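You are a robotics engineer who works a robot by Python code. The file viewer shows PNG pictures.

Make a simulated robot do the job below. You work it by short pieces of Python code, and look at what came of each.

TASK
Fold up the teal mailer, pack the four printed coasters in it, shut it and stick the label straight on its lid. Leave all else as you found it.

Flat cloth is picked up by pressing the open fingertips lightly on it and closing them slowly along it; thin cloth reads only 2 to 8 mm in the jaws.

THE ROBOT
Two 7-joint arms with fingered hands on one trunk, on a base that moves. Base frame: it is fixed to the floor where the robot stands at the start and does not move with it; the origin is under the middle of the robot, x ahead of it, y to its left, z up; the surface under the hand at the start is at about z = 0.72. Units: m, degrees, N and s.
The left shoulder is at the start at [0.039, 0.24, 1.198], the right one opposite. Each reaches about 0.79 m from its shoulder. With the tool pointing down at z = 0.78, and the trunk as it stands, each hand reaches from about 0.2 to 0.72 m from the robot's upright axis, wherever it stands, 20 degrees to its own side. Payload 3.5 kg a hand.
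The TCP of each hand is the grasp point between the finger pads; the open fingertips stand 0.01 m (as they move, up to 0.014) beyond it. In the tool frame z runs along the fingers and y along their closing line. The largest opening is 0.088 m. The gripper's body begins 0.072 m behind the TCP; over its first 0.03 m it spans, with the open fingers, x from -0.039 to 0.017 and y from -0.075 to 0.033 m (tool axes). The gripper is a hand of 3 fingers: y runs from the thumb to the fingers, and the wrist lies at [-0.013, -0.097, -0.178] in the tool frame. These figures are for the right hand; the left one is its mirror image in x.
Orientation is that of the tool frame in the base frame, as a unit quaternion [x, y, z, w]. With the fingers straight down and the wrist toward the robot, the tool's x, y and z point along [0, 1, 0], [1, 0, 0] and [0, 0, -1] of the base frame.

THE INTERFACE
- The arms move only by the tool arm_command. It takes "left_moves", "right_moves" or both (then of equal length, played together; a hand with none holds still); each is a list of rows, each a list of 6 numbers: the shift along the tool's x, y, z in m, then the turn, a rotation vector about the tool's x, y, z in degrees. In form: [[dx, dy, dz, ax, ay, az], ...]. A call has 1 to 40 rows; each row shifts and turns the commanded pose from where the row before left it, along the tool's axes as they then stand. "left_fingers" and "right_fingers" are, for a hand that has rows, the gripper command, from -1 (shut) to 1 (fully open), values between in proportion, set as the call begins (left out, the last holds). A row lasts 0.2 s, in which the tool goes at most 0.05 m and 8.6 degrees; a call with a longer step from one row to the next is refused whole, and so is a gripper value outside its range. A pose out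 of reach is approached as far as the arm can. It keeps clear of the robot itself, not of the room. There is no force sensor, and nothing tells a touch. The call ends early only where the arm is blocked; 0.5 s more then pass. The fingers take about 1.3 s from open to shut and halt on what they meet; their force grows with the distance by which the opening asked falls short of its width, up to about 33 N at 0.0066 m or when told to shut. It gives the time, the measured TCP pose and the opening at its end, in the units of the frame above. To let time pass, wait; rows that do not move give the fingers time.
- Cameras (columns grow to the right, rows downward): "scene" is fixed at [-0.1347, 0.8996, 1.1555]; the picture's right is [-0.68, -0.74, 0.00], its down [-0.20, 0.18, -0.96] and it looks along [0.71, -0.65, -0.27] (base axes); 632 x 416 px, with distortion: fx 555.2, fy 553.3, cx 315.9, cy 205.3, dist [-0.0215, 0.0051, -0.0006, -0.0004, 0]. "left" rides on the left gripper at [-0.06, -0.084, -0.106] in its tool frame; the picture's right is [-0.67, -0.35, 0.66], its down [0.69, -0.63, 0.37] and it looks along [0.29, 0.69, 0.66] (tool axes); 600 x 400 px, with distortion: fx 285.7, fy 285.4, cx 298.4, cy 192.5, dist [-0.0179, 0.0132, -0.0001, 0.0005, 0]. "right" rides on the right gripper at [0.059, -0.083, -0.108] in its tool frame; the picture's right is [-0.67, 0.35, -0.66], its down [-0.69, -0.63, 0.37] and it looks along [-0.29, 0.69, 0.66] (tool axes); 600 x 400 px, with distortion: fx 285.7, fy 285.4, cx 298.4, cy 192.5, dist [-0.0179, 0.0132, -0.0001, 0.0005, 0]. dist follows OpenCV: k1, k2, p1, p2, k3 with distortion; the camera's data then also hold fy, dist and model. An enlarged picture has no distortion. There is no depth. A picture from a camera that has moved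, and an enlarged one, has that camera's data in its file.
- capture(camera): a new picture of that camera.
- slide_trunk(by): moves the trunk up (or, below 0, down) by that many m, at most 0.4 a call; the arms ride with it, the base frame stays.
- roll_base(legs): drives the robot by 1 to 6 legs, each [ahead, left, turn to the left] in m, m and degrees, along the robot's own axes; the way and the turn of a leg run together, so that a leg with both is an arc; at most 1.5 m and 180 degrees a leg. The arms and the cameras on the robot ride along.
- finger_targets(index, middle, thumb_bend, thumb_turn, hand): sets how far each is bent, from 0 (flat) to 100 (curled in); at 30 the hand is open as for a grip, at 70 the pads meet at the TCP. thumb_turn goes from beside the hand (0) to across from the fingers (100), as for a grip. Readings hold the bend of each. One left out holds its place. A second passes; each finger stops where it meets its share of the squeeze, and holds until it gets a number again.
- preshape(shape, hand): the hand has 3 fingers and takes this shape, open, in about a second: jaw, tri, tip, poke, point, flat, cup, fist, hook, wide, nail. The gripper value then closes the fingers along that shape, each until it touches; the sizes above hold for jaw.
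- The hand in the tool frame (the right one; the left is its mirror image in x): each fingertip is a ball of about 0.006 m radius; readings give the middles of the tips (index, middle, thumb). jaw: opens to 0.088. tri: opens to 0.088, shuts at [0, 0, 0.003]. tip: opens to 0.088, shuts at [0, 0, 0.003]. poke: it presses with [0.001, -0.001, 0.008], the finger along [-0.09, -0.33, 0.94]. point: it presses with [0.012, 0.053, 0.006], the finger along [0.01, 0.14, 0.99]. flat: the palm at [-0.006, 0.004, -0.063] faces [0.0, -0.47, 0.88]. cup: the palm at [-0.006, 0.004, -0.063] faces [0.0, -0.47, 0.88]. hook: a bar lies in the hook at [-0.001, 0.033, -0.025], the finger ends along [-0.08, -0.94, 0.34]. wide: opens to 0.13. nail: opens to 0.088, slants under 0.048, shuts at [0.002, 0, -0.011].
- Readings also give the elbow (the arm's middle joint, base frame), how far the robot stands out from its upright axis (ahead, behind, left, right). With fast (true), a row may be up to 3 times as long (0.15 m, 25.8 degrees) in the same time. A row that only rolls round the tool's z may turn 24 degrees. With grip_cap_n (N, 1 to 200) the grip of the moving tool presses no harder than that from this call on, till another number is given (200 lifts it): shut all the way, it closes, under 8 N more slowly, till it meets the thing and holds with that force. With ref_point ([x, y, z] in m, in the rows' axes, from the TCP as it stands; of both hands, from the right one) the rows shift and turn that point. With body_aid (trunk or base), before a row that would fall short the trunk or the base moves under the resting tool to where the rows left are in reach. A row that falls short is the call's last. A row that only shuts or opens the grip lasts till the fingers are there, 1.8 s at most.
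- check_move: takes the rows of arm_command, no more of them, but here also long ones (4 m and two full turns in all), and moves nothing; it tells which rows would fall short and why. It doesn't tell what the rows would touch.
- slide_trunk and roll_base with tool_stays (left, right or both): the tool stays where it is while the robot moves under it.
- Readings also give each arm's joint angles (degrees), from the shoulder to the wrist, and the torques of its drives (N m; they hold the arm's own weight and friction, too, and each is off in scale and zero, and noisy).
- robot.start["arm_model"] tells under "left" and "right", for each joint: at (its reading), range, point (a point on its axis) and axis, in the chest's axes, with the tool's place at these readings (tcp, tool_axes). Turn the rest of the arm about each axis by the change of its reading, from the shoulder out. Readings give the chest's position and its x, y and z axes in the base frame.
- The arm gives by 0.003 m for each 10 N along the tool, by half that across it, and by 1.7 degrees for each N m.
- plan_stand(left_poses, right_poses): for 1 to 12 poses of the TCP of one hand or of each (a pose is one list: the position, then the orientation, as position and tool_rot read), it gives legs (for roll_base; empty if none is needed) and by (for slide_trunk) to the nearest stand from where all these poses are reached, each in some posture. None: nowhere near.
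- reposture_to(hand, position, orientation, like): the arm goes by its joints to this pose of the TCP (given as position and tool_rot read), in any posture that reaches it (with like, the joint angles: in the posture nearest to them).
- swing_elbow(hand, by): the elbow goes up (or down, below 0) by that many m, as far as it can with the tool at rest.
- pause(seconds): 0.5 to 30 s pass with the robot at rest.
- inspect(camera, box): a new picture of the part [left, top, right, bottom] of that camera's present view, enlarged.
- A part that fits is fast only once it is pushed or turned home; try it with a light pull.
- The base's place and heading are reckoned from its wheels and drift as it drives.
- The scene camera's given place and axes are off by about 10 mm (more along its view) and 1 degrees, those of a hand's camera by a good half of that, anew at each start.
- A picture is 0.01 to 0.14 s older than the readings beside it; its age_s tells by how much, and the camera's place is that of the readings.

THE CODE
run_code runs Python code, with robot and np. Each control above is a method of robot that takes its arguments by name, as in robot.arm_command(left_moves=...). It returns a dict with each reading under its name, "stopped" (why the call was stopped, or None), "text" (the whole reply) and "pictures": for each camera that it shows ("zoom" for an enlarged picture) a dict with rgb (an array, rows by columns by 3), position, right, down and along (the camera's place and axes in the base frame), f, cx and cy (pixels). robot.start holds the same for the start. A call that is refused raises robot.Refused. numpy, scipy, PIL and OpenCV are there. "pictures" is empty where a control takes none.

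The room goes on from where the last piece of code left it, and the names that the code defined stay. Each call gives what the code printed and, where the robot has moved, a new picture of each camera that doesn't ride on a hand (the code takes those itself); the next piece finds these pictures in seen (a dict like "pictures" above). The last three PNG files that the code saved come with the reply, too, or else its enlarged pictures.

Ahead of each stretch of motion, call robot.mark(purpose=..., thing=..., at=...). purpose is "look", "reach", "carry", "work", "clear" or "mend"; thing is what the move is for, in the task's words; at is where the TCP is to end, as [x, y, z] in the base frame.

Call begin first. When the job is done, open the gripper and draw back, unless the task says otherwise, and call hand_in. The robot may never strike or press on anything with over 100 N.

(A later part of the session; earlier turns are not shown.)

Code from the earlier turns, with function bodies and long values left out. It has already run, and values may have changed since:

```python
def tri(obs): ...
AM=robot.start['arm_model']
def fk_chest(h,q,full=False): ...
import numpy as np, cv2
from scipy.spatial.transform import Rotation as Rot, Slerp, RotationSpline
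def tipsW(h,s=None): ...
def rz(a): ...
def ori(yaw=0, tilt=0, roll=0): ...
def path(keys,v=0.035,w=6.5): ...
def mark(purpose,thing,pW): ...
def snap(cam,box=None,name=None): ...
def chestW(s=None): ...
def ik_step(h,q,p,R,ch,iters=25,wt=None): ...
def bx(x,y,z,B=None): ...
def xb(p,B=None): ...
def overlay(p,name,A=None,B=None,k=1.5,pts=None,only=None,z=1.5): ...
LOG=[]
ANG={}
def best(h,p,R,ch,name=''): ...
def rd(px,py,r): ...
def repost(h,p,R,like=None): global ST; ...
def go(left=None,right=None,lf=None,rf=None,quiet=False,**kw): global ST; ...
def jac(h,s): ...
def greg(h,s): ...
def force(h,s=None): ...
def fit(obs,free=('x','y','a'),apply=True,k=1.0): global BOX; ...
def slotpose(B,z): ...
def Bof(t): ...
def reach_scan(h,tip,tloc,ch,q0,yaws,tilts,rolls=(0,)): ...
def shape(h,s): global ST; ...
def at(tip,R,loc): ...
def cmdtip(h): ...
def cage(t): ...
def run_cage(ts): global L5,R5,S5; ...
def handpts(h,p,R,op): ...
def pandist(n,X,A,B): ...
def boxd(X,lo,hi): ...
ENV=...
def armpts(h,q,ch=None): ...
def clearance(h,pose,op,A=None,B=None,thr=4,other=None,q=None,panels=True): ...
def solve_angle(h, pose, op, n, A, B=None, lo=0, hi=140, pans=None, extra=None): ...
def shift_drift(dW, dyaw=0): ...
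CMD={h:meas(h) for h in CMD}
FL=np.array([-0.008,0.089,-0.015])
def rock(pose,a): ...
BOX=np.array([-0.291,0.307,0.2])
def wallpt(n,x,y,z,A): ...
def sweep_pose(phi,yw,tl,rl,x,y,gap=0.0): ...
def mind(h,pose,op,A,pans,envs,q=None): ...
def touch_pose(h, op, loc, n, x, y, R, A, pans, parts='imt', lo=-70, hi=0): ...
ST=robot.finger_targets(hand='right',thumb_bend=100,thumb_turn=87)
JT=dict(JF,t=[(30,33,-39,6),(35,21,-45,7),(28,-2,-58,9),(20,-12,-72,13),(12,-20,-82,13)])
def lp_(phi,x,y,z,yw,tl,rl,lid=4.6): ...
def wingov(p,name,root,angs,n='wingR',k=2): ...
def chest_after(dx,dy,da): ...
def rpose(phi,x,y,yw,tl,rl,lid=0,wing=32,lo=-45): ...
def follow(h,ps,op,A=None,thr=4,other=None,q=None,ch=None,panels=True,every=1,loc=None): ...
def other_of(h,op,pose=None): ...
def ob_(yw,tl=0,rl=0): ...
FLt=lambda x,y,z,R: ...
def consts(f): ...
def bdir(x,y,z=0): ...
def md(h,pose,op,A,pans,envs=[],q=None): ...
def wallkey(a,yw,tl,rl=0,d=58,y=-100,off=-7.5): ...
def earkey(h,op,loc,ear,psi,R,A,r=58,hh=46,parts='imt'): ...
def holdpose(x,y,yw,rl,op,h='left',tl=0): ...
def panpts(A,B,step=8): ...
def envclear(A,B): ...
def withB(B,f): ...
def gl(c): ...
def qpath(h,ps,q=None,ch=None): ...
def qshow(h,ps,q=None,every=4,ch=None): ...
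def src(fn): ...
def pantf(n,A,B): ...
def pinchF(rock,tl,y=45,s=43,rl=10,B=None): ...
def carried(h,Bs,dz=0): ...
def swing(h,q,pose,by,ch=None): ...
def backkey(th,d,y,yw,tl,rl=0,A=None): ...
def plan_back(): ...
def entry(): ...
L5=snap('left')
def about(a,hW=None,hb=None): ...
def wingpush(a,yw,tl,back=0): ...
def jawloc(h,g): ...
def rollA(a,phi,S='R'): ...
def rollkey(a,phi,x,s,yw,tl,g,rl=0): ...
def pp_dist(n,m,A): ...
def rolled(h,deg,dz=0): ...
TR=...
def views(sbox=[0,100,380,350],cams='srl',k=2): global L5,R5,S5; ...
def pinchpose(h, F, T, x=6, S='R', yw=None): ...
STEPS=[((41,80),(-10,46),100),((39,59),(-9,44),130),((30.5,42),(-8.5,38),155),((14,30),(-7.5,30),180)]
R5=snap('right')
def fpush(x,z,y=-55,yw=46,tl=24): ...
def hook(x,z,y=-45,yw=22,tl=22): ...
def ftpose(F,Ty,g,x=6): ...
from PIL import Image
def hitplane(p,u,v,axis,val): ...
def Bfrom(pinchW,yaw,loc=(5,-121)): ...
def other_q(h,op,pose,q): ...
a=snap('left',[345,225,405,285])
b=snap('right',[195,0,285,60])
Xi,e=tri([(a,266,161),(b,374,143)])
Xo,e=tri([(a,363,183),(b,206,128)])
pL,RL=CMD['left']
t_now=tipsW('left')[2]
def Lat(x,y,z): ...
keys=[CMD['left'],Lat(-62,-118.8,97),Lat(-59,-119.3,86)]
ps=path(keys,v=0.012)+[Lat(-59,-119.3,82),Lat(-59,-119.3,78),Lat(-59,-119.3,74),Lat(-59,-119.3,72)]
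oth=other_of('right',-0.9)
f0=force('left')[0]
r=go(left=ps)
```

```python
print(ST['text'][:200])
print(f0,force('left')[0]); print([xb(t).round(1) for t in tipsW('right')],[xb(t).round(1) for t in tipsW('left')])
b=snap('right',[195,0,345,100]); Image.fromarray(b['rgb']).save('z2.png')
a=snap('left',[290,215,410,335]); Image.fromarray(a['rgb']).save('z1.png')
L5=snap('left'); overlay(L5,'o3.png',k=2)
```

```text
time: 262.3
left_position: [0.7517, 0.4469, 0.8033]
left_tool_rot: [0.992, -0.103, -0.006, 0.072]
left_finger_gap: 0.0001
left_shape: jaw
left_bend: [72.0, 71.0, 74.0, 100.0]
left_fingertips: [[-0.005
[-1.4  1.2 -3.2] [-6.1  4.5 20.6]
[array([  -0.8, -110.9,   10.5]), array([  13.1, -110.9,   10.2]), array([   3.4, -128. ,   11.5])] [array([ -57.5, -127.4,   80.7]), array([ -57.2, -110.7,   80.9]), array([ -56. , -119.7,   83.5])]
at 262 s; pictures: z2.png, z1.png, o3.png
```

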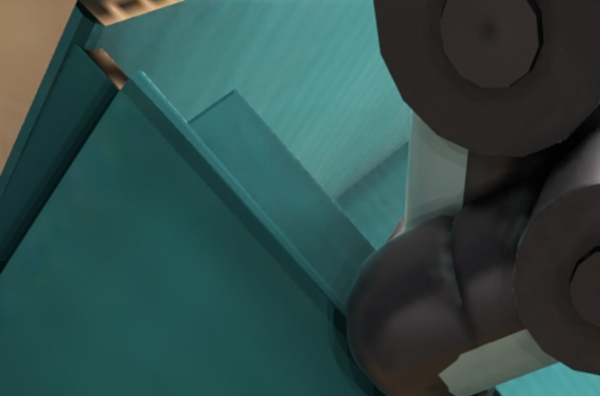

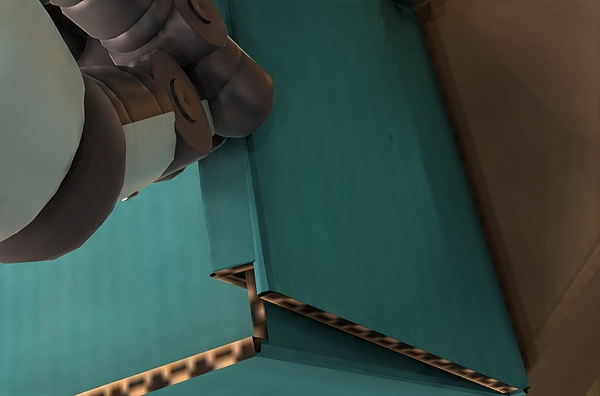

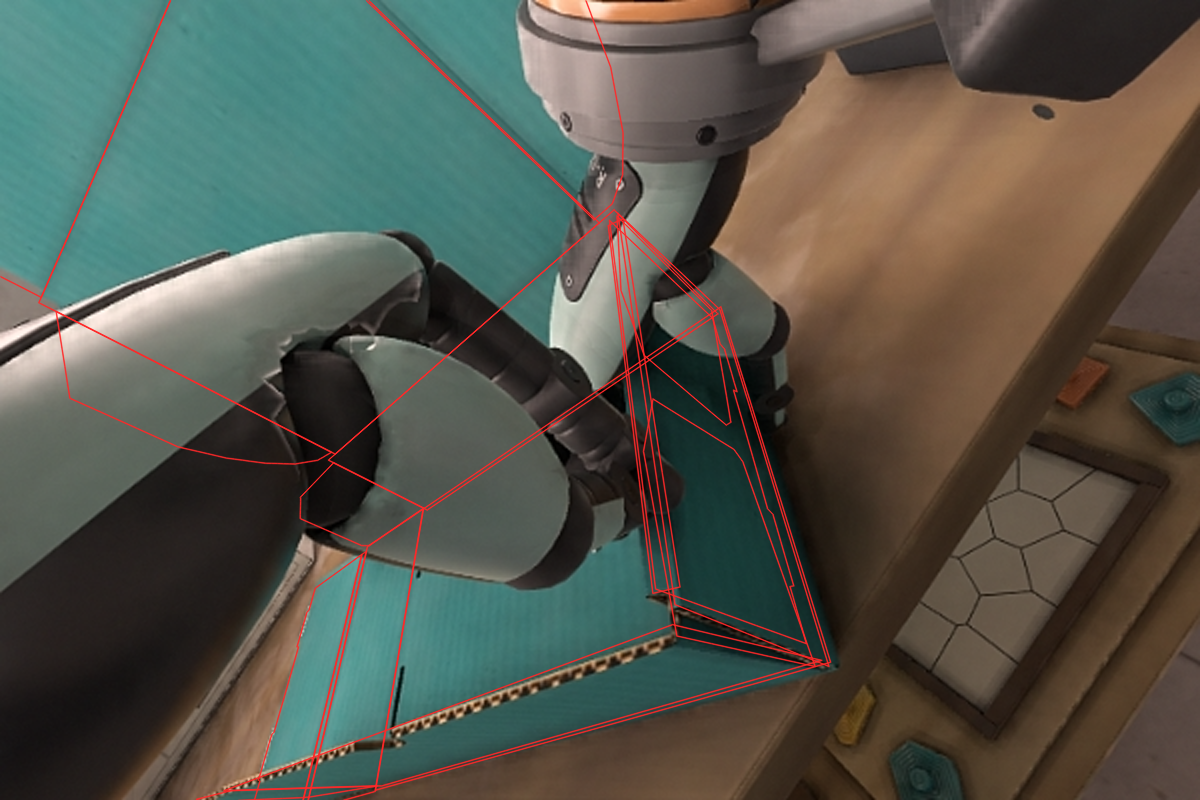

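```python
a=snap('left',[310,280,360,320]); Image.fromarray(a['rgb']).save('z1.png')
b=snap('right',[195,0,285,60]); Image.fromarray(b['rgb']).save('z2.png')
c=snap('scene',[225,230,270,260]); Image.fromarray(c['rgb']).save('z3.png')
```

```text
at 262 s; pictures: z1.png, z2.png, z3.png
```

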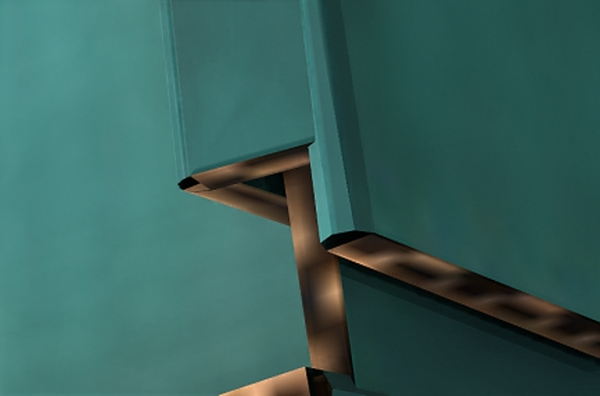

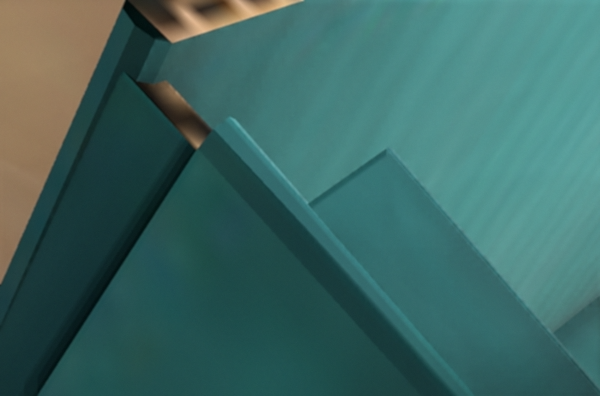

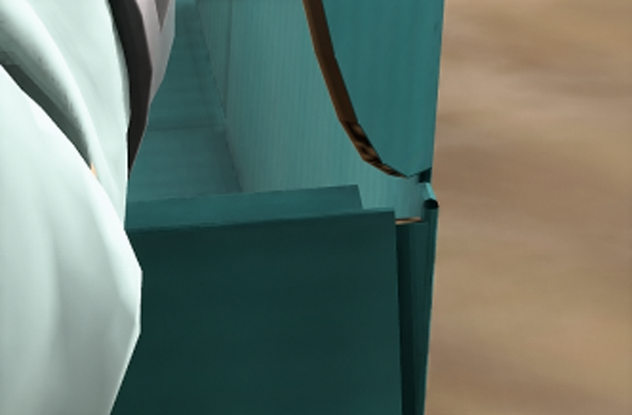

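```python
def spv(p,ui,uo,xi,xo):
    O=hitplane(p,*uo,0,xo); I=hitplane(p,*ui,0,xi); d=(I-O)[1:]; return O.round(1),d.round(1),round(np.degrees(np.arctan2(d[1],d[0])))
print(spv(a,(190,184),(350,241),-76,-80))
print(spv(b,(384,156),(224,131),-76,-80))
print(spv(c,(357,191),(393,216),76,80))
Xi,e=tri([(a,190,184),(b,384,156)]); Xo,e=tri([(a,350,241),(b,224,131)]); print(xb(Xi).round(1),xb(Xo).round(1))
```

```text
(array([ -80. , -120.8,   71. ]), array([6.6, 2.7]), 22)
(array([ -80. , -129.7,   80. ]), array([4.8, 1.8]), 20)
(array([  80. , -110.4,   69.9]), array([8.5, 1. ]), 7)
[ -77.7 -116.9   77.6] [ -81.9 -123.9   76.3]
at 262 s; pictures: none, as the robot has not moved
```

```python
ps=[Lat(-59,-119.3,81),Lat(-59,-118,87),Lat(-59,-111,87),Lat(-59,-110.6,82),Lat(-59,-110.6,77),Lat(-59,-110.6,72),Lat(-59,-110.6,68)]
go(left=ps)
print(f0,force('left')[0]); print([xb(t).round(1) for t in tipsW('right')],[xb(t).round(1) for t in tipsW('left')])
a=snap('left',[320,270,390,330]); Image.fromarray(a['rgb']).save('z1.png')
b=snap('right',[195,0,285,60]); Image.fromarray(b['rgb']).save('z2.png')
c=snap('scene',[225,230,270,260]); Image.fromarray(c['rgb']).save('z3.png')
```

```text
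left W [-0.2958  0.1994  0.804 ] err mm [ 2.  -1.9 11.5] rot [-0.4 -0.7 -0. ] gap 0.0001 bend [73.0, 71.0, 71.0, 100.0] q [ 85  27 -87 103  51 -85 115] elbow [-0.41  0.53  1.04]
right W [-0.2538  0.1586  0.7331] err mm [ 3.2 -2.4  0. ] rot [-0.3  0.1 -0.2] gap 0.0088 bend [67.0, 66.0, 67.0, 100.0] q [ 45  40 -43  93  74 -62   8] elbow [-0.52 -0.12  0.92]
[-1.4  1.2 -3.2] [-2.2  2.9 33.1]
[array([  -1.1, -111.3,   10.1]), array([  13.4, -110.3,    9.4]), array([   2.3, -127. ,   10.9])] [array([ -55.6, -118.5,   82.3]), array([ -54.9, -102.5,   80.6]), array([ -54.8, -111.2,   82.8])]
at 264 s; pictures: scene, z1.png, z2.png, z3.png
```

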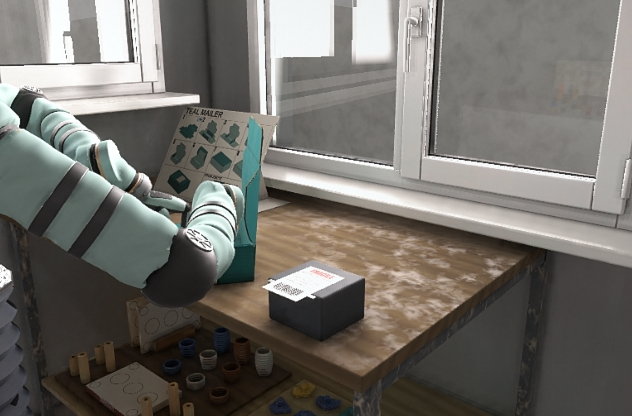

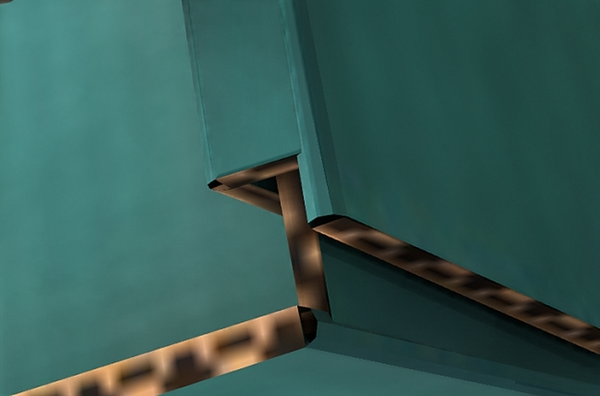

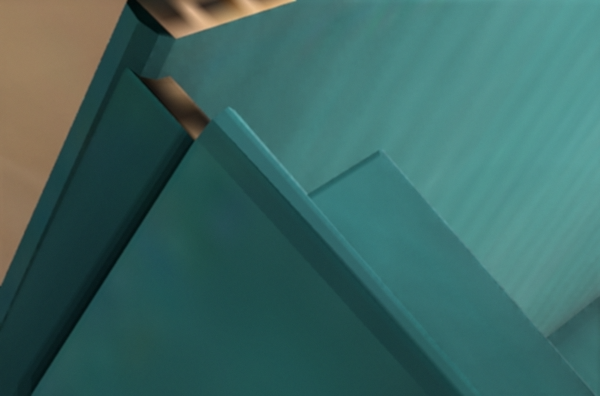

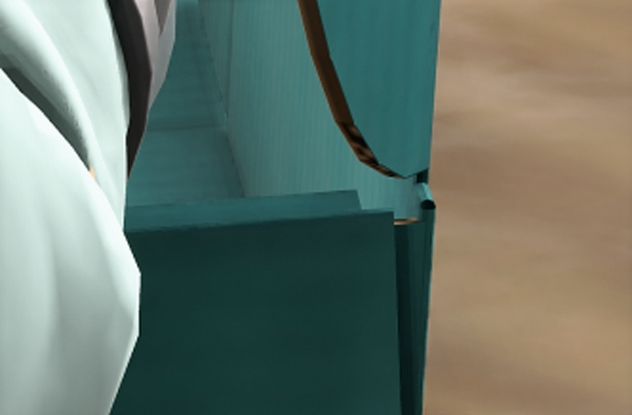

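```python
Xi,e=tri([(a,214,185),(b,376,159)]); Xo,e=tri([(a,330,222),(b,222,121)]); print(xb(Xi).round(1),xb(Xo).round(1))
print(spv(c,(356,196),(393,217),76,80))
print(ST['text'])
```

```text
[ -77.9 -117.    76.9] [ -82.2 -124.2   76.4]
(array([  80. , -110.4,   69.7]), array([10. , -0.1]), 0)
time: 264.2
left_position: [0.7585, 0.4394, 0.804]
left_tool_rot: [0.992, -0.103, -0.009, 0.076]
left_finger_gap: 0.0001
left_shape: jaw
left_bend: [73.0, 71.0, 71.0, 100.0]
left_fingertips: [[-0.0053, -0.0027, 0.0007], [0.0099, 0.0021, 0.0031], [0.0015, 0.0001, 0.0006]]
left_joint angles: [85.0, 27.1, -87.1, 103.1, 50.8, -84.7, 115.2]
left_joint torques: [-0.16, -0.31, -7.53, 0.06, 2.89, 1.33, -0.51]
left_elbow: [1.0714, 0.5896, 1.0395]
right_position: [0.7233, 0.3926, 0.7331]
right_tool_rot: [0.865, 0.501, 0.01, 0.018]
right_finger_gap: 0.0088
right_shape: jaw
right_bend: [67.0, 66.0, 67.0, 100.0]
right_fingertips: [[0.0047, 0.01, 0.0028], [-0.0098, 0.0114, 0.0036], [0.0008, -0.0055, 0.0014]]
right_joint angles: [45.4, 40.1, -42.8, 92.7, 73.6, -61.7, 8.1]
right_joint torques: [9.84, 3.6, 4.18, 3.95, 0.64, 0.37, 0.11]
right_elbow: [0.4116, 0.6265, 0.918]
left joints allow a turn about the tool's z of: [60.0, -50.0]
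trunk travel left (down, up): [-0.186, 0.269]
robot x, y, heading: [0.7629, 0.94, -83.2]
stands out: [0.575, 0.236, 0.323, 0.465]
chest position: [0.7664, 0.9106, 1.1071]
chest axes: [[0.1188, -0.9745, -0.1904], [0.9927, 0.121, 0.0002], [0.0228, -0.1891, 0.9817]]
at 264 s; pictures: none, as the robot has not moved
```

```python
ANG.update(sideR=90,spR=88,inR=92)
print('TR',TR); print('STEPS',STEPS)
print(type(LOG),len(LOG)); print(LOG[-1] if not isinstance(LOG[-1],dict) else LOG[-1].keys())
print(ENV)
print(FL,JT if not callable(JT) else 'fn', type(JT))
import linecache
srcs=[k for k in linecache.cache if k.startswith('code')]
print(srcs[:5],len(srcs))
```

```text
TR [(0, 0, 47, 60, 118, 42), (20, 0, 43, 58, 116, 43), (45, 4, 34, 52, 109, 43), (70, 12, 22, 45, 101, 45), (86, 26, 12, 41, 94, 47), (89, 50, 8, 40, 90, 46), (89, 78, 6, 41, 90, 38), (89, 100, 6, 43, 90, 25)]
STEPS [((41, 80), (-10, 46), 100), ((39, 59), (-9, 44), 130), ((30.5, 42), (-8.5, 38), 155), ((14, 30), (-7.5, 30), 180)]
<class 'list'> 69
dict_keys(['stopped', 'text', 'time', 'left_position', 'left_tool_rot', 'left_finger_gap', 'left_shape', 'left_bend', 'left_fingertips', 'left_joint angles', 'left_joint torques', 'left_elbow', 'right_position', 'right_tool_rot', 'right_finger_gap', 'right_shape', 'right_bend', 'right_fingertips', 'right_joint angles', 'right_joint torques', 'right_elbow', "left joints allow a turn about the tool's z of", 'trunk travel left (down, up)', 'robot x, y, heading', 'stands out', 'chest position', 'chest axes', 'pictures'])
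{'table': ([-0.3175, -0.234, 0.6906], [0.38, 1.02, 0.7206]), 'disp': ([-0.282, -0.137, 0.7206], [-0.171, -0.017, 0.797]), 'label': ([-0.314, -0.116, 0.793], [-0.2, -0.036, 0.798]), 'rack': ([-0.256, 0.613, 0.7206], [0, 0.86, 0.748]), 'card': ([0.069, 0.445, 0.7206], [0.26, 0.76, 0.95]), 'sill': ([0.255, -0.6, 0.75], [0.4, 0.65, 0.79]), 'sill2': ([-0.85, 0.853, 0.98], [0.257, 1.03, 1.01])}
[-0.008  0.089 -0.015] {'t': [(30, 33, -39, 6), (35, 21, -45, 7), (28, -2, -58, 9), (20, -12, -72, 13), (12, -20, -82, 13)], 'i': [(9.7, 80.3, -20.4, 6), (10, 70, -29, 6.5), (10, 53, -43, 7), (10, 25, -67, 8)], 'm': [(-8, 89, -15, 6), (-8, 76, -25, 6.5), (-9, 57, -41, 7), (-9, 25, -67, 8)]} <class 'dict'>
['code0', 'code1', 'code2', 'code3', 'code4'] 159
at 264 s; pictures: none, as the robot has not moved
```

```python
import re
def src(name):
    for k in reversed(srcs):
        ent=linecache.cache[k]
        if len(ent)<3: continue
        L=ent[2]
        for i,l in enumerate(L):
            if l.startswith('def %s('%name):
                j=i+1
                while j<len(L) and (L[j].startswith(' ') or not L[j].strip()): j+=1
                return ''.join(L[i:j])
for n in ('go','ori','ob_','at','path','retime','follow','clearance','handpts','armpts','other_of','fit','shift_drift','ik_step','pandist','snap','shape','meas','W2rep','rep2W'): print(src(n))
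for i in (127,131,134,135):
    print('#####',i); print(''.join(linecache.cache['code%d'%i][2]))
```

```text
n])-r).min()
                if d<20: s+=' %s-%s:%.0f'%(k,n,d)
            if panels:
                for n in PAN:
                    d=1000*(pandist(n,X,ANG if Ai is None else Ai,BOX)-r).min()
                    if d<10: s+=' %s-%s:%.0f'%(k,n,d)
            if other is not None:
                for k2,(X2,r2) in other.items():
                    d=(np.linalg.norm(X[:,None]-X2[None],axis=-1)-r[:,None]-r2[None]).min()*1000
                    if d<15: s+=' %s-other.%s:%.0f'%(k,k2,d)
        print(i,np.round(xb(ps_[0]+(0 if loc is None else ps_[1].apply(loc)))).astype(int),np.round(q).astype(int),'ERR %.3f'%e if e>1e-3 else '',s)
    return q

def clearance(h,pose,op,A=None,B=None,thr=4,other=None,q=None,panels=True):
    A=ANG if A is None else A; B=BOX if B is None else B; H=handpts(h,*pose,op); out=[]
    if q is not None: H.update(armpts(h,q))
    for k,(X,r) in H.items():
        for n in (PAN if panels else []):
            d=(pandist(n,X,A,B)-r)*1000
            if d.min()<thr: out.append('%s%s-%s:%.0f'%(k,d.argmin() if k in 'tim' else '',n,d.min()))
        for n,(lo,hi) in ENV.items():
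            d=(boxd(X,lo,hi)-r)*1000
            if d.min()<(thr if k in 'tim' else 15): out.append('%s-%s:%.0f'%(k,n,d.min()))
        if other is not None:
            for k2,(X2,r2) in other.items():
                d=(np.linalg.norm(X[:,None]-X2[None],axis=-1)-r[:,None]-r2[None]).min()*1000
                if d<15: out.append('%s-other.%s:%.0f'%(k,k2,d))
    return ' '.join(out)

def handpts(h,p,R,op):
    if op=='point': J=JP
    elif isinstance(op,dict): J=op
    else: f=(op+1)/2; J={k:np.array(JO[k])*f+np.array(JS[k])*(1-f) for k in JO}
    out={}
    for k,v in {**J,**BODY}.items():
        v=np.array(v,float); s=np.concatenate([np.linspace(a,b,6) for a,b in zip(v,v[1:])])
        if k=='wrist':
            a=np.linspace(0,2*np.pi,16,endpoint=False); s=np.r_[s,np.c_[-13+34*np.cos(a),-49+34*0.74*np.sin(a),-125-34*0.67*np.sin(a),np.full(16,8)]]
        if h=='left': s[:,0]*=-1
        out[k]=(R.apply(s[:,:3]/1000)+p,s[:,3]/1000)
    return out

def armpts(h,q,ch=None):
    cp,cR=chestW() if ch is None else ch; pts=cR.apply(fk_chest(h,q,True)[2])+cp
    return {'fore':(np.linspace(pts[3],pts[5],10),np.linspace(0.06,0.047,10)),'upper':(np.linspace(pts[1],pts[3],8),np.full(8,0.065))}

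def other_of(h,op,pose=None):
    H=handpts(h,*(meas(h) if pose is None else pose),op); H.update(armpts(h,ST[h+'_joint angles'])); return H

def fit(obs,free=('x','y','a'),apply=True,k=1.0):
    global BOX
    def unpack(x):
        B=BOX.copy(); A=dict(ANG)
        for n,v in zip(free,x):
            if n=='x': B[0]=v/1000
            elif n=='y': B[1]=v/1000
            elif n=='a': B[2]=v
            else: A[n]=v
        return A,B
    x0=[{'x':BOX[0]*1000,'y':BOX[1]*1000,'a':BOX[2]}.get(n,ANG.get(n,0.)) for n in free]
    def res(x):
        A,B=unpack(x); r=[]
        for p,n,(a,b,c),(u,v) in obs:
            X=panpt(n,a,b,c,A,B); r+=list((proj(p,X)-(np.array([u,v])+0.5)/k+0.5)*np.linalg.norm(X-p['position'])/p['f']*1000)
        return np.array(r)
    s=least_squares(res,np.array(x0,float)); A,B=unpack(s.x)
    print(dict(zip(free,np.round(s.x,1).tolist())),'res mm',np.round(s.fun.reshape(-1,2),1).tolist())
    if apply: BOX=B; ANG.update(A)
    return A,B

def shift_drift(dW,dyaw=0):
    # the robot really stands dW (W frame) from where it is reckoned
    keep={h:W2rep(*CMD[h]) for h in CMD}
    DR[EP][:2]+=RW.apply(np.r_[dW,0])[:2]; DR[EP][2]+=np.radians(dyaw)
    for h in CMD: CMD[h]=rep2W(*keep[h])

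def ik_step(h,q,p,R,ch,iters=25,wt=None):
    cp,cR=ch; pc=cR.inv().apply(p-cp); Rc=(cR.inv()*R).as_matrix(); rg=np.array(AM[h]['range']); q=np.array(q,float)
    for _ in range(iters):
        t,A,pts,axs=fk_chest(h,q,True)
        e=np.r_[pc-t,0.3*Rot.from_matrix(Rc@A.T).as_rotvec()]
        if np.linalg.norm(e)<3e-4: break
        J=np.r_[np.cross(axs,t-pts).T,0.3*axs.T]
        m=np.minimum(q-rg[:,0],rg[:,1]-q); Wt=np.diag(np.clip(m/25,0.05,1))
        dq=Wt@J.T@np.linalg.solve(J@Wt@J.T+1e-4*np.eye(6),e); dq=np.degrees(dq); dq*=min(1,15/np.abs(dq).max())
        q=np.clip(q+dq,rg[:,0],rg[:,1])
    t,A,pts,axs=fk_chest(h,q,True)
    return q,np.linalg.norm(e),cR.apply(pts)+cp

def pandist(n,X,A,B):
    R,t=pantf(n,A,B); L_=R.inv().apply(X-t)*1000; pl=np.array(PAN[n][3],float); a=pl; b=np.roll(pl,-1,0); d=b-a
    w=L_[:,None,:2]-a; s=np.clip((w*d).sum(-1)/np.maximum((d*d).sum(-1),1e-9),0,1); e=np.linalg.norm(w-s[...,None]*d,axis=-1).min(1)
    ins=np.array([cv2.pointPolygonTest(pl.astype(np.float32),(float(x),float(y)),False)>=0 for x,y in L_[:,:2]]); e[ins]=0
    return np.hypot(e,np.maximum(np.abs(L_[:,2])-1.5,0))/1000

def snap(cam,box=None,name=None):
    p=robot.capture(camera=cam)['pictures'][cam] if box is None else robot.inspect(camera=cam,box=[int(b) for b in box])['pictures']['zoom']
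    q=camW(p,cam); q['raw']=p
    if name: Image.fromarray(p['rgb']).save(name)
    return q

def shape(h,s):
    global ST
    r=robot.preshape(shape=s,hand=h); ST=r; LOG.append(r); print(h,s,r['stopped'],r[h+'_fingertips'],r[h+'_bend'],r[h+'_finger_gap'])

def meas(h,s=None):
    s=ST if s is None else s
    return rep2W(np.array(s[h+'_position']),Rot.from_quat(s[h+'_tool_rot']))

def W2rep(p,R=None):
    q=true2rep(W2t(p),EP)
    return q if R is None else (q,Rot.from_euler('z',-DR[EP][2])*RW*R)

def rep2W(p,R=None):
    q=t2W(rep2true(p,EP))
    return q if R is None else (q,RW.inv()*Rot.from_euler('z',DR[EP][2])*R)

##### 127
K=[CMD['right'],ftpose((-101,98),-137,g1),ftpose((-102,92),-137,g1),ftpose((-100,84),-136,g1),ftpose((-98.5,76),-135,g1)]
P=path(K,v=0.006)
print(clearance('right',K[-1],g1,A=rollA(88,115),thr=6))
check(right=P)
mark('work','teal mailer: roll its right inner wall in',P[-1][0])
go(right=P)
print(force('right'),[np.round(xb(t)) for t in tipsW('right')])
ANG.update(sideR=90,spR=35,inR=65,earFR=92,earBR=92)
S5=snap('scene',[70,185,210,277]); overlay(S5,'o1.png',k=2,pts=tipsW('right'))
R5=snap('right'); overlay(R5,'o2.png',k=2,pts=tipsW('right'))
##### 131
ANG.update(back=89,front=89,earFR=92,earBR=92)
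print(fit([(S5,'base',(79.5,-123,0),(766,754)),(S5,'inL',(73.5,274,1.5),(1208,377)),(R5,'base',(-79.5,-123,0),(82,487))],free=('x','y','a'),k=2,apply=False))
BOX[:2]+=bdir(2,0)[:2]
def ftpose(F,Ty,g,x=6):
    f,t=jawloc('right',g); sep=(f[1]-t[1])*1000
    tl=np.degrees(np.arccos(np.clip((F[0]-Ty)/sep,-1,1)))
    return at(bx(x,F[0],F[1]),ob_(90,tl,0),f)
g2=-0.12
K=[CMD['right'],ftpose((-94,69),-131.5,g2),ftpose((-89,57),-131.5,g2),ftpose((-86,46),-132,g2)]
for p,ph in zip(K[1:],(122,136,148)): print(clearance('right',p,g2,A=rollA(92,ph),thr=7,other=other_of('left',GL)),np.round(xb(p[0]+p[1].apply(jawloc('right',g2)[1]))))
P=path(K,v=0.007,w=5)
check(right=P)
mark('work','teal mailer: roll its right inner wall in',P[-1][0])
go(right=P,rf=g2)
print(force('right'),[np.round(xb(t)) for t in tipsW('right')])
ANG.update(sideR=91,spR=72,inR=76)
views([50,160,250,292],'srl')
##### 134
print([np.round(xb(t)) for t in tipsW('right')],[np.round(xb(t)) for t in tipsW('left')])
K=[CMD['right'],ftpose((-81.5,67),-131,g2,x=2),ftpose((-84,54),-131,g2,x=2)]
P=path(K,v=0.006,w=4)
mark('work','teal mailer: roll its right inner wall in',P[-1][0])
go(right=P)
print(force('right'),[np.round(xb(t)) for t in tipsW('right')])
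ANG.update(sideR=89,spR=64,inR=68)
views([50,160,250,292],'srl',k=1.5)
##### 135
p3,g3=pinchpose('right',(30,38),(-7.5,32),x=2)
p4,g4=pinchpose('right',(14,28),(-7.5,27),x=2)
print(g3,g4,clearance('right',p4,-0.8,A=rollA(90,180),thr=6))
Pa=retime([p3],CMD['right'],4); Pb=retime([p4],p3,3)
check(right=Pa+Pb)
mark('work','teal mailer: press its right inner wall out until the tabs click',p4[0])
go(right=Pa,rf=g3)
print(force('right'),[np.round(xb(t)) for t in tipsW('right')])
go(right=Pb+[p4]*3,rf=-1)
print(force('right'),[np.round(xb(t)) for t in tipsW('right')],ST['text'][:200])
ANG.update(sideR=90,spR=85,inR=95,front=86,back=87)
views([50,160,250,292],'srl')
at 264 s; pictures: none, as the robot has not moved
```

```python
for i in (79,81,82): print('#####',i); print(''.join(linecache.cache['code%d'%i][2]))
print(AM['right']['range'],AM['left']['range'])
print(qpath('right',[CMD['right']])[0][2].round(3))
def turnkeys(B1,n=8):
    p0=CMD['right'][0]; l=xb(p0); Rr=rz(-BOX[2])*CMD['right'][1]
    p1=withB(np.array(B1,float),lambda:bx(*l))
    return [(p0+(p1-p0)*s,rz(BOX[2]+(B1[2]-BOX[2])*s)*Rr) for s in np.linspace(0,1,n+1)[1:]]
for B1 in [(-0.24,0.24,20),(-0.24,0.24,30),(-0.25,0.22,35),(-0.26,0.2,40),(-0.26,0.2,50)]:
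    o=qpath('right',turnkeys(B1)); print(B1,np.round(o[-1][0]),round(o[-1][1],4),o[-1][2][[3,5]].round(2))
```

```text
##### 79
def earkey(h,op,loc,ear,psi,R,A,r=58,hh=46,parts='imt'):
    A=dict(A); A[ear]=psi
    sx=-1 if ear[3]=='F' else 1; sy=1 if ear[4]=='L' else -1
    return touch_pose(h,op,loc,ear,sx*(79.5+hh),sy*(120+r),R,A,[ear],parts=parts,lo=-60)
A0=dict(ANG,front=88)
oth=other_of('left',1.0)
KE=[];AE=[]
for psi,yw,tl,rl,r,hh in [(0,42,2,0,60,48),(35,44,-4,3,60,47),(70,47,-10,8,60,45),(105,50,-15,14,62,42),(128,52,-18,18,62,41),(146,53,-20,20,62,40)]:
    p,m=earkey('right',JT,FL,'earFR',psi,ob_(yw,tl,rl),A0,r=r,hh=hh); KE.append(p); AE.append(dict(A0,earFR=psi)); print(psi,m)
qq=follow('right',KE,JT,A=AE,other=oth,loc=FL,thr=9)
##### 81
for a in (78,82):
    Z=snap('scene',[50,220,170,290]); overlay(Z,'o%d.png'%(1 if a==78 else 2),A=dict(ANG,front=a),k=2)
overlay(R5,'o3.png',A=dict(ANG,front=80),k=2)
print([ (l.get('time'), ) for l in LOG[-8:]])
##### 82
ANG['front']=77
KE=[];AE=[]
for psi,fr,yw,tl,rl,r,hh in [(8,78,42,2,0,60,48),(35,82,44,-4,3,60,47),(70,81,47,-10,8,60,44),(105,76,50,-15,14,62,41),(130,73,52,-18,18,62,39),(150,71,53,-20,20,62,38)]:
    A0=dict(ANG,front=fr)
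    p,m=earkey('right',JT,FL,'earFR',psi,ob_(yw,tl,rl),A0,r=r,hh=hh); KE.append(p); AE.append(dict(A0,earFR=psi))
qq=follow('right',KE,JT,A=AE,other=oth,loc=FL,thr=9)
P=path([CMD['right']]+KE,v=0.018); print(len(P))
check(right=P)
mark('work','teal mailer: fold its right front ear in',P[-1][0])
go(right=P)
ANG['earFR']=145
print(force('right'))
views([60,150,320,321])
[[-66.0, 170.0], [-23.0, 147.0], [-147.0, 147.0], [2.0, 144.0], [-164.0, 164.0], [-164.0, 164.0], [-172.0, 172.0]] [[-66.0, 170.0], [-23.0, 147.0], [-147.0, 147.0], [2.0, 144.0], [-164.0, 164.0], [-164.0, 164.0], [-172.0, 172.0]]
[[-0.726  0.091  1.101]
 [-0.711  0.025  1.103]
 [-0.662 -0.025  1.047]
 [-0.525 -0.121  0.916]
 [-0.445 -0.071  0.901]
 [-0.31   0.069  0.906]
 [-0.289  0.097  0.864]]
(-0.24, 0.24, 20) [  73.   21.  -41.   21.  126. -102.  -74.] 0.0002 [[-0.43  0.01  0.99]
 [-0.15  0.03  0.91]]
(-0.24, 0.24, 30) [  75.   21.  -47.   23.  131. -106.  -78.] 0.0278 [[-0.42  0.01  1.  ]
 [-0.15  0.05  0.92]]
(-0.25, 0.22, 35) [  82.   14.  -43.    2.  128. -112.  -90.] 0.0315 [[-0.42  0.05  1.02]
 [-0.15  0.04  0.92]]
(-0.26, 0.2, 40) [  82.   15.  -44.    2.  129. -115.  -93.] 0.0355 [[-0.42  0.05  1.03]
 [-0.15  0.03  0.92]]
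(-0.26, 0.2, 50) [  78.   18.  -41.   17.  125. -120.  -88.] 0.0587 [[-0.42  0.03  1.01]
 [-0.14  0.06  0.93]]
at 264 s; pictures: none, as the robot has not moved
```

```python
print(src('swing')); print(src('repost')); print(src('go')); print(src('path'))
BN=np.array([-0.255,0.24,20.])
GE=-0.8; FE=jawloc('left',GE)[0]; G1=0.6; FJL=jawloc('left',G1)[0]
def rollkeyL(a,phi,x,s,yw,tl,g,rl=0):
    A=rollA(a,phi,'L')
    return touch_pose('left',g,jawloc('left',g)[0],'inL',x,202.5+s,ob_(yw,tl,rl),A,['inL'],parts='im',lo=-45)[0],A
def plan_left():
    KB=[];AB=[]
    for psi,yw,tl,r,hh in [(0,-100,42,62,36),(35,-98,42,60,35),(70,-95,42,58,32),(105,-92,42,58,30),(128,-90,42,58,28),(148,-90,42,58,27)]:
        p,m=earkey('left',GE,FE,'earBL',psi,ob_(yw,tl,0),dict(ANG,earFL=0),r=r,hh=hh,parts='im'); KB.append(p); AB.append(dict(ANG,earBL=psi,earFL=0))
    KF=[];AF=[]
    for psi,yw,tl,r,hh in [(0,-78,42,62,36),(35,-80,42,60,35),(70,-84,42,58,32),(105,-88,42,58,30),(128,-90,42,58,28),(148,-90,42,58,27)]:
        p,m=earkey('left',GE,FE,'earFL',psi,ob_(yw,tl,0),dict(ANG,earBL=82),r=r,hh=hh,parts='im'); KF.append(p); AF.append(dict(ANG,earFL=psi,earBL=82))
    return KB,AB,KF,AF
KB,AB,KF,AF=withB(BN,plan_left)
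hovL=withB(BN,lambda:at(bx(-10,235,125),ob_(-90,35,0),FE))
up=(CMD['left'][0]+[0,0,0.06],CMD['left'][1])
q1=qshow('left',path([CMD['left'],up,hovL]),every=4)
withB(BN,lambda:follow('left',KB,GE,A=AB,q=q1,loc=FE,thr=12))
withB(BN,lambda:follow('left',KF,GE,A=AF,q=q1,loc=FE,thr=12))
qshow('left',KB+KF,q1,every=1)
```

```text
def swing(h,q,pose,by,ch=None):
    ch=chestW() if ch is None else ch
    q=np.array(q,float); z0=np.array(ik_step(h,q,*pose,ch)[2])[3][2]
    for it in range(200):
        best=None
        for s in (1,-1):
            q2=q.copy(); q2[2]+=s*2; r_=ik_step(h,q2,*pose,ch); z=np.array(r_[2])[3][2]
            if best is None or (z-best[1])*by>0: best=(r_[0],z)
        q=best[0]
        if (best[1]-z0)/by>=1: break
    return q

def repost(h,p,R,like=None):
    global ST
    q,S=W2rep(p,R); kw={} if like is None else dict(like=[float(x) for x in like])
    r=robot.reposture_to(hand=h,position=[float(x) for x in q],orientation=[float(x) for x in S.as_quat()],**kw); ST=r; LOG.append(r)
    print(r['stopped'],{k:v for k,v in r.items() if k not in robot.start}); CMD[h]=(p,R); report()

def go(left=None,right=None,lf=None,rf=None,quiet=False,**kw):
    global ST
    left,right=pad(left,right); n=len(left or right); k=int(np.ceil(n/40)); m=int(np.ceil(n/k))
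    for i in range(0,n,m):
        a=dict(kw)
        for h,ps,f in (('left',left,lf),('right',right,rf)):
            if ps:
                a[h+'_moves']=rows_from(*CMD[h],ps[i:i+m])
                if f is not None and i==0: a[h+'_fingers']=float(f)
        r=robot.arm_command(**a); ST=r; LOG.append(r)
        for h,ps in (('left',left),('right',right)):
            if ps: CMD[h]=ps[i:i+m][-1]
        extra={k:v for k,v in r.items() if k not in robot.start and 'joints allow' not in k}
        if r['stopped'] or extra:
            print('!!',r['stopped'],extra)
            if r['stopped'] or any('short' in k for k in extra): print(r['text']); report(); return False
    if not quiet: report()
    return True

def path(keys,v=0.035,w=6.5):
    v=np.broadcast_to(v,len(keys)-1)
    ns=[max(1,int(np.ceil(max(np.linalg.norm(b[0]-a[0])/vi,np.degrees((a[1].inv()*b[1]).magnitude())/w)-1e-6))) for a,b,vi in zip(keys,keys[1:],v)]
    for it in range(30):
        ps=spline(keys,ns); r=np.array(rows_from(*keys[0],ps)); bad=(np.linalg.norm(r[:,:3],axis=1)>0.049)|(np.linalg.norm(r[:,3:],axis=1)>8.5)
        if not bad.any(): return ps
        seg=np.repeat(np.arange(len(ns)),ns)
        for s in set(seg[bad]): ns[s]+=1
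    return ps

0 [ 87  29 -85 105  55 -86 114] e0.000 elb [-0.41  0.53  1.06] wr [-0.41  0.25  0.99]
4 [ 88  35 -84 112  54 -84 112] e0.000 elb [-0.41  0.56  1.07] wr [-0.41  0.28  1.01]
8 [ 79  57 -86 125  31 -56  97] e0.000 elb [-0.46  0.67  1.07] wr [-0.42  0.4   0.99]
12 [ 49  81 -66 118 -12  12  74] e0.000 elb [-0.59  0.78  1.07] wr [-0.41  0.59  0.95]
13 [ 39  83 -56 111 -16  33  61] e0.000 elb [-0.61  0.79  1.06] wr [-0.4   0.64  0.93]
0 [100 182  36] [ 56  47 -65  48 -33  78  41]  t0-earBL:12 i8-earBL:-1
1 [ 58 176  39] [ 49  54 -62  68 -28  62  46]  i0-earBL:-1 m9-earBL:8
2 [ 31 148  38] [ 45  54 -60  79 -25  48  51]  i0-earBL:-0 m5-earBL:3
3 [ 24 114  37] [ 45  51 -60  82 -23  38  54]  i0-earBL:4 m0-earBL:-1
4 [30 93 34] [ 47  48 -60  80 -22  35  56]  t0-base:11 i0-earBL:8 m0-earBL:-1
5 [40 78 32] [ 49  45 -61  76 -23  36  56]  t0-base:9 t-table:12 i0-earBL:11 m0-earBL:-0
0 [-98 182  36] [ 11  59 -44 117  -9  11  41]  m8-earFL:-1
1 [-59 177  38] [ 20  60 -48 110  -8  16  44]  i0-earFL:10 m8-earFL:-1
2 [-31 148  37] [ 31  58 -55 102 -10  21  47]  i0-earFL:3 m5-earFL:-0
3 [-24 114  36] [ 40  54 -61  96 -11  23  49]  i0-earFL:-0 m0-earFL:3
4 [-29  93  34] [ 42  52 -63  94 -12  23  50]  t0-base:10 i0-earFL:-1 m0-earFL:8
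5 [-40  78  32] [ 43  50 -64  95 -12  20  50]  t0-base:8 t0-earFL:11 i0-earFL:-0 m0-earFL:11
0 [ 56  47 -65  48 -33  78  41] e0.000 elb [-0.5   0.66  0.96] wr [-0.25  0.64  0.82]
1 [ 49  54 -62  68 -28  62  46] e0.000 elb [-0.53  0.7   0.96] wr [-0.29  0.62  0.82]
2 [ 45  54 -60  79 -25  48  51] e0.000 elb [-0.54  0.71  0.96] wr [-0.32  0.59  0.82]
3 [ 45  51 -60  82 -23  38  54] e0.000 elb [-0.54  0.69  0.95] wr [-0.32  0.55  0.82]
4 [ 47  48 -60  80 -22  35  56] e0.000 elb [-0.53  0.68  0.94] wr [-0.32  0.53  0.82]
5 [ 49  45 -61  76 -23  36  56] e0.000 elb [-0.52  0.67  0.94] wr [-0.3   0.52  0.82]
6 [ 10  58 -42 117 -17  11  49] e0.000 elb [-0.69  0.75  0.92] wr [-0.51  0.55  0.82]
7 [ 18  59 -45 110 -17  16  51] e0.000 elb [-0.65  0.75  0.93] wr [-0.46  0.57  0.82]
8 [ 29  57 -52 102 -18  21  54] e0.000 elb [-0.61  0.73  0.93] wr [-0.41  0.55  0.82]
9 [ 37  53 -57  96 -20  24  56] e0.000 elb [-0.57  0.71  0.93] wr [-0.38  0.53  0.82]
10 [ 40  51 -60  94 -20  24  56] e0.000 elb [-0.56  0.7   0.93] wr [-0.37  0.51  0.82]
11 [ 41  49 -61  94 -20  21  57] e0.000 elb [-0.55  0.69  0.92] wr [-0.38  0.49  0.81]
at 264 s; pictures: none, as the robot has not moved
```

```python
mid=(np.array([-0.375,0.37,0.865]),ori(-48,22,0))
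qa=qshow('left',path([CMD['left'],up,mid]),every=40)
qb=swing('left',qa,mid,-0.13); print('swung',np.round(qb),np.round(ik_step('left',qb,*mid,chestW())[2][3],2))
def plan_rollL():
    TL=[(0,0,-35,60,-90,42),(20,0,-30,58,-90,43),(45,4,-20,52,-90,43),(70,12,-8,45,-90,45),(86,26,0,41,-90,47),(89,50,2,40,-90,46),(89,78,2,41,-90,38)]
    return [rollkeyL(*t,G1) for t in TL]
A_old=dict(ANG); ANG.update(earFL=84,earBL=84)
kr=withB(BN,plan_rollL); ANG.clear(); ANG.update(A_old)
hovB=withB(BN,lambda:at(bx(95,215,95),ob_(-98,40,0),FE))
pre=withB(BN,lambda:[at(bx(-38,290,12),ob_(-90,40,0),FJL),at(bx(-38,287,-15),ob_(-90,42,0),FJL)])
seq=path([mid,hovB,KB[0]])
qc=qshow('left',seq,qb,every=3)
print('ears'); qd=qshow('left',KB+KB[::-1][:4]+KF+KF[::-1][:4],qc,every=3)
print('roll'); qe=qshow('left',pre+[k[0] for k in kr],qd,every=1)
withB(BN,lambda:follow('left',pre+[k[0] for k in kr],G1,A=[dict(ANG,earFL=84,earBL=84)]*2+[k[1] for k in kr],q=qd,loc=FJL,thr=14))
```

```text
0 [ 87  29 -85 105  55 -86 114] e0.000 elb [-0.41  0.53  1.06] wr [-0.41  0.25  0.99]
8 [ 72  78 -87 139  13 -37  88] e0.000 elb [-0.54  0.75  1.1 ] wr [-0.47  0.49  0.99]
swung [ 32.  64. -39. 138.  49. -50.  44.] [-0.6   0.75  0.97]
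0 [ 38  76 -46 129  62 -23  20] e0.000 elb [-0.6   0.78  1.03] wr [-0.43  0.55  0.98]
3 [  92   75 -120   97   28   47   25] e0.000 elb [-0.51  0.73  1.15] wr [-0.33  0.64  0.94]
6 [  84   61 -118   68   15   75   22] e0.000 elb [-0.47  0.69  1.09] wr [-0.27  0.67  0.89]
8 [  75   47 -116   48   13   84   19] e0.000 elb [-0.45  0.64  1.02] wr [-0.25  0.64  0.82]
ears
0 [  75   47 -116   48   13   84   19] e0.000 elb [-0.45  0.64  1.02] wr [-0.25  0.64  0.82]
3 [  74   54 -108   82   37   49   10] e0.000 elb [-0.47  0.67  1.04] wr [-0.32  0.55  0.82]
6 [  74   48 -106   76   40   46   11] e0.000 elb [-0.45  0.65  1.02] wr [-0.3   0.52  0.82]
9 [  75   56 -111   79   29   57   12] e0.000 elb [-0.47  0.68  1.05] wr [-0.32  0.59  0.82]
12 [ 60  64 -95 102  52  36 -10] e0.000 elb [-0.52  0.73  1.02] wr [-0.41  0.55  0.82]
15 [ 65  53 -97  95  50  32  -4] e0.000 elb [-0.48  0.68  1.  ] wr [-0.38  0.49  0.81]
18 [ 65  58 -98  96  48  36  -3] e0.000 elb [-0.5   0.7   1.02] wr [-0.38  0.53  0.82]
19 [ 60  64 -95 102  52  35  -9] e0.000 elb [-0.52  0.73  1.02] wr [-0.41  0.55  0.82]
roll
0 [  57   74 -109   89   20   66   -2] e0.000 elb [-0.56  0.76  1.04] wr [-0.46  0.71  0.78]
1 [  53   68 -107   81   19   71   -5] e0.000 elb [-0.56  0.75  1.01] wr [-0.46  0.71  0.75]
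2 [  52   62 -107   76   21   70   -5] e0.000 elb [-0.55  0.73  0.99] wr [-0.44  0.69  0.72]
3 [  58   72 -107   90   23   65   -2] e0.000 elb [-0.55  0.75  1.04] wr [-0.44  0.69  0.79]
4 [  67   77 -107  101   28   55    4] e0.000 elb [-0.55  0.76  1.08] wr [-0.42  0.66  0.85]
5 [  71   73 -103  103   35   47    7] e0.000 elb [-0.53  0.74  1.08] wr [-0.39  0.61  0.87]
6 [  71   66 -101   99   39   45    6] e0.000 elb [-0.5   0.72  1.06] wr [-0.36  0.57  0.86]
7 [  72   62 -100   96   41   42    6] e0.000 elb [-0.49  0.71  1.05] wr [-0.35  0.55  0.86]
8 [  76   61 -102   98   45   31   10] e0.000 elb [-0.48  0.7   1.06] wr [-0.35  0.53  0.87]
0 [-38 290  12] [  57   74 -109   89   20   66   -2]  i0-inL:10 m0-inL:9
1 [-38 287 -15] [  53   68 -107   81   19   71   -5]  i0-inL:12 m3-inL:9
2 [-35 263 -38] [  52   62 -107   76   21   70   -5]  m11-inL:-0
3 [-30 260  28] [  58   72 -107   90   23   65   -2]  i8-inL:9 m8-inL:-0
4 [-20 223  89] [  67   77 -107  101   28   55    4]  i0-inL:6 m7-inL:-0
5 [ -8 164 120] [  71   73 -103  103   35   47    7]  i0-inL:1 m0-inL:-0
6 [  0 119 122] [  71   66 -101   99   39   45    6]  i0-inL:1 m0-inL:-0
7 [  2  96 112] [  72   62 -100   96   41   42    6]  i0-inL:-0 m0-inL:-1
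8 [ 2 82 96] [  76   61 -102   98   45   31   10]  t0-earFL:14 i0-inL:-0 m0-inL:-1
at 264 s; pictures: none, as the robot has not moved
```

```python
def sillclear(h,ps,q=None,show=False):
    o=qpath(h,ps,q); ds=[]
    for q_,e,pts in o:
        A_=armpts(h,q_); ds.append(1000*min((boxd(X,*ENV['sill2'])-r).min() for X,r in A_.values()))
    if show: print(np.round(ds).astype(int).tolist())
    i=int(np.argmin(ds)); return round(ds[i]),i,np.round(o[i][2][3],2),np.round(o[-1][0]),round(max(x[1] for x in o),4)
ANG['earFL']=0
for name,keys in {
 'a':[CMD['left'],up,hovL,hovB,KB[0]],
 'b':[CMD['left'],(CMD['left'][0]+[0,0,0.035],CMD['left'][1]),withB(BN,lambda:at(bx(-10,150,105),ob_(-70,35,0),FE)),withB(BN,lambda:at(bx(30,225,75),ob_(-90,42,0),FE)),withB(BN,lambda:at(bx(105,215,50),ob_(-100,42,0),FE)),KB[0]],
 'c':[CMD['left'],(CMD['left'][0]+[0,0,0.035],CMD['left'][1]),withB(BN,lambda:at(bx(-10,130,100),ob_(-60,40,0),FE)),withB(BN,lambda:at(bx(20,215,60),ob_(-80,42,0),FE)),withB(BN,lambda:at(bx(105,212,42),ob_(-98,42,0),FE)),KB[0]],
 }.items():
    P=path(keys); print(name,sillclear('left',P,show=True))
    q_=qpath('left',P)[-1][0]
    P2=path([KB[0]]+KB[1:]+KB[::-1][1:4]+KF+KF[::-1][1:4]+pre+[k[0] for k in kr]); print('   rest',sillclear('left',P2,q_,show=True))
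```

```text
[259, 260, 250, 223, 184, 140, 100, 73, 54, 36, 26, 21, 20, 27, 44, 66, 89, 124]
a (20, 12, array([-0.6 ,  0.78,  1.05]), array([ 56.,  47., -65.,  48., -32.,  78.,  40.]), np.float64(0.0002))
[100, 88, 82, 83, 89, 97, 112, 127, 112, 97, 89, 83, 69, 52, 49, 53, 51, 49, 54, 62, 71, 82, 96, 106, 96, 82, 72, 62, 45, 28, 17, 13, 16, 36, 61, 44, 24, 16, 14, 14, 19, 30, 42, 54, 69, 72, 71]
   rest (13, 31, array([-0.66,  0.78,  0.98]), array([ 50.,  59., -65.,  97., -20.,  22.,  66.]), np.float64(0.0002))
[259, 248, 220, 179, 134, 93, 61, 36, 28, 59, 70, 76, 85, 105, 125, 136, 147]
b (28, 8, array([-0.62,  0.76,  0.97]), array([ 47.,  39., -34.,  47., -66.,  85.,  50.]), np.float64(0.0002))
[132, 126, 127, 133, 141, 150, 164, 176, 164, 150, 139, 133, 125, 114, 105, 102, 103, 107, 113, 122, 131, 141, 152, 160, 152, 140, 131, 122, 108, 92, 77, 69, 71, 94, 117, 104, 85, 75, 70, 68, 72, 85, 100, 113, 126, 123, 109]
   rest (68, 39, array([-0.68,  0.74,  0.91]), array([ 33.,  47., -38.,  97., -72.,  37.,  99.]), np.float64(0.0001))
[259, 250, 225, 190, 150, 112, 82, 62, 49, 40, 63, 95, 121, 140, 150, 172]
c (40, 9, array([-0.55,  0.76,  1.05]), array([  90.,   44., -146.,   63.,  -90.,  -87.,  172.]), np.float64(0.3283))
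[169, 169, 168, 166, 164, 163, 164, 176, 164, 163, 165, 166, 147, 100, 77, 83, 84, 57, 73, 91, 107, 122, 136, 137, 136, 122, 104, 91, 91, 96, 98, 88, 85, 84, 94, 92, 95, 98, 104, 114, 126, 135, 136, 136, 139, 144, 153]
   rest (57, 17, array([-0.53,  0.74,  1.04]), array([  92.,   56., -126.,   99.,  -90.,  -45.,  172.]), np.float64(0.2962))
at 264 s; pictures: none, as the robot has not moved
```

```python
def fkW(h,q):
    cp,cR=chestW(); t,A_,pts,axs=fk_chest(h,q,True); return cR.apply(t)+cp, cR*Rot.from_matrix(A_), cR.apply(pts)+cp
mid=(np.array([-0.365,0.29,0.865]),ori(-35,20,0))
up=(CMD['left'][0]+[-0.005,0.003,0.035],CMD['left'][1])
qa=qshow('left',path([CMD['left'],up,mid]),every=40)
hovL=withB(BN,lambda:at(bx(20,235,95),ob_(-92,40,0),FE))
for seed in ([33,50,-38,95,-65,45,85],[25,45,-25,95,-80,50,95]):
    qt=ik_step('left',seed,*hovL,chestW())[0]; print('target',np.round(qt))
    for s in np.linspace(0,1,11):
        q=qa+(qt-qa)*s; p,R,pts=fkW('left',q); A_=armpts('left',q)
        print(round(s,1),p.round(3),pts[3].round(2),'sill %.0f'%(1000*min((boxd(X,*ENV['sill2'])-r).min() for X,r in A_.values())),withB(BN,lambda:clearance('left',(p,R),GE,thr=25,q=q)))
    P2=path([hovL,withB(BN,lambda:at(bx(105,215,50),ob_(-100,42,0),FE))]+KB+KB[::-1][1:4]+KF+KF[::-1][1:4]+pre+[k[0] for k in kr]); print('   rest',sillclear('left',P2,qt))
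    print([int(x[0][5]) for x in qpath('left',P2,qt)])
```

```text
0 [ 86  28 -87 104  52 -85 115] e0.000 elb [-0.41  0.53  1.05] wr [-0.41  0.25  0.97]
5 [ 80  55 -89 136  30 -75 110] e0.000 elb [-0.45  0.66  1.07] wr [-0.48  0.39  1.  ]
target [ 22.  60. -25.  95. -55.  55.  75.]
0.0 [-0.365  0.29   0.865] [-0.45  0.66  1.07] sill 135 
0.1 [-0.348  0.27   0.877] [-0.46  0.67  1.05] sill 120 
0.2 [-0.33   0.259  0.89 ] [-0.48  0.68  1.03] sill 107 
0.3 [-0.313  0.26   0.902] [-0.49  0.69  1.02] sill 96 
0.4 [-0.299  0.27   0.909] [-0.51  0.7   1.  ] sill 86 
0.5 [-0.289  0.289  0.909] [-0.52  0.71  0.99] sill 77 
0.6 [-0.283  0.315  0.902] [-0.54  0.72  0.97] sill 69 
0.7 [-0.282  0.347  0.887] [-0.57  0.73  0.96] sill 61 
0.8 [-0.288  0.385  0.866] [-0.59  0.74  0.95] sill 55 
0.9 [-0.301  0.429  0.839] [-0.61  0.74  0.95] sill 49 
1.0 [-0.322  0.476  0.811] [-0.63  0.75  0.95] sill 43 
   rest (57, 44, array([-0.68,  0.75,  0.92]), array([ 36.,  49., -41.,  97., -66.,  34.,  97.]), np.float64(0.0003))
[68, 80, 87, 86, 83, 77, 69, 63, 57, 52, 48, 44, 45, 44, 48, 54, 57, 50, 36, 24, 18, 21, 25, 28, 31, 33, 34, 34, 31, 34, 34, 31, 31, 35, 43, 53, 60, 64, 69, 68, 66, 63, 60, 56, 53, 49, 45, 44, 42, 40, 37, 33]
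target [ 19.  52. -15.  95. -69.  63.  80.]
0.0 [-0.365  0.29   0.865] [-0.45  0.66  1.07] sill 135 
0.1 [-0.349  0.261  0.884] [-0.46  0.67  1.05] sill 122 
0.2 [-0.332  0.244  0.906] [-0.47  0.68  1.03] sill 111 
0.3 [-0.316  0.241  0.926] [-0.49  0.68  1.01] sill 103 
0.4 [-0.302  0.25   0.939] [-0.5   0.69  0.99] sill 96 
0.5 [-0.292  0.269  0.942] [-0.52  0.7   0.97] sill 89 
0.6 [-0.285  0.297  0.934] [-0.54  0.71  0.95] sill 84 
0.7 [-0.283  0.331  0.914] [-0.57  0.71  0.94] sill 80 
0.8 [-0.287  0.373  0.885] [-0.59  0.72  0.93] sill 78 
0.9 [-0.299  0.422  0.85 ] [-0.62  0.73  0.92] sill 76 
1.0 [-0.322  0.476  0.811] [-0.64  0.73  0.91] sill 73 
   rest (84, 36, array([-0.72,  0.73,  0.9 ]), array([ 31.,  43., -32.,  97., -81.,  42., 101.]), np.float64(0.0002))
[74, 84, 90, 89, 86, 81, 74, 68, 63, 59, 55, 51, 51, 51, 55, 60, 63, 57, 44, 33, 28, 31, 34, 37, 39, 41, 42, 43, 40, 42, 42, 40, 39, 43, 50, 58, 66, 69, 73, 72, 70, 67, 65, 62, 59, 55, 52, 50, 49, 47, 45, 42]
at 264 s; pictures: none, as the robot has not moved
```

```python
QT=qt.copy()
pL,RL=CMD['left']
up=(pL+[-0.004,0.003,0.042],RL)
mark('clear','right side wall of the mailer',up[0])
go(left=[(pL+[0,0,0.008],RL),(pL+[-0.001,0.001,0.022],RL),up],lf=GE)
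print(force('left')[0],[xb(t).round(1) for t in tipsW('right')])
a=snap('left',[330,225,420,305]); Image.fromarray(a['rgb']).save('z1.png')
b=snap('right',[195,0,285,60]); Image.fromarray(b['rgb']).save('z2.png')
c=snap('scene',[225,230,270,260]); Image.fromarray(c['rgb']).save('z3.png')
```

```text
left W [-0.3028  0.2028  0.8334] err mm [-1.  -1.5 -1.1] rot [0.  0.  0.1] gap 0.0083 bend [66.0, 66.0, 66.0, 100.0] q [ 89  29 -86 108  57 -89 117] elbow [-0.4   0.53  1.06]
right W [-0.2534  0.1589  0.7331] err mm [ 3.6 -2.1  0. ] rot [-0.4  0.1 -0.2] gap 0.0087 bend [67.0, 66.0, 67.0, 100.0] q [ 45  40 -43  94  74 -62   9] elbow [-0.52 -0.12  0.92]
[-2.1  1.5 -3.3] [array([  -0.9, -110.9,   10.1]), array([  13.6, -109.9,    9.4]), array([   2.6, -126.5,   10.9])]
at 265 s; pictures: scene, z1.png, z2.png, z3.png
```

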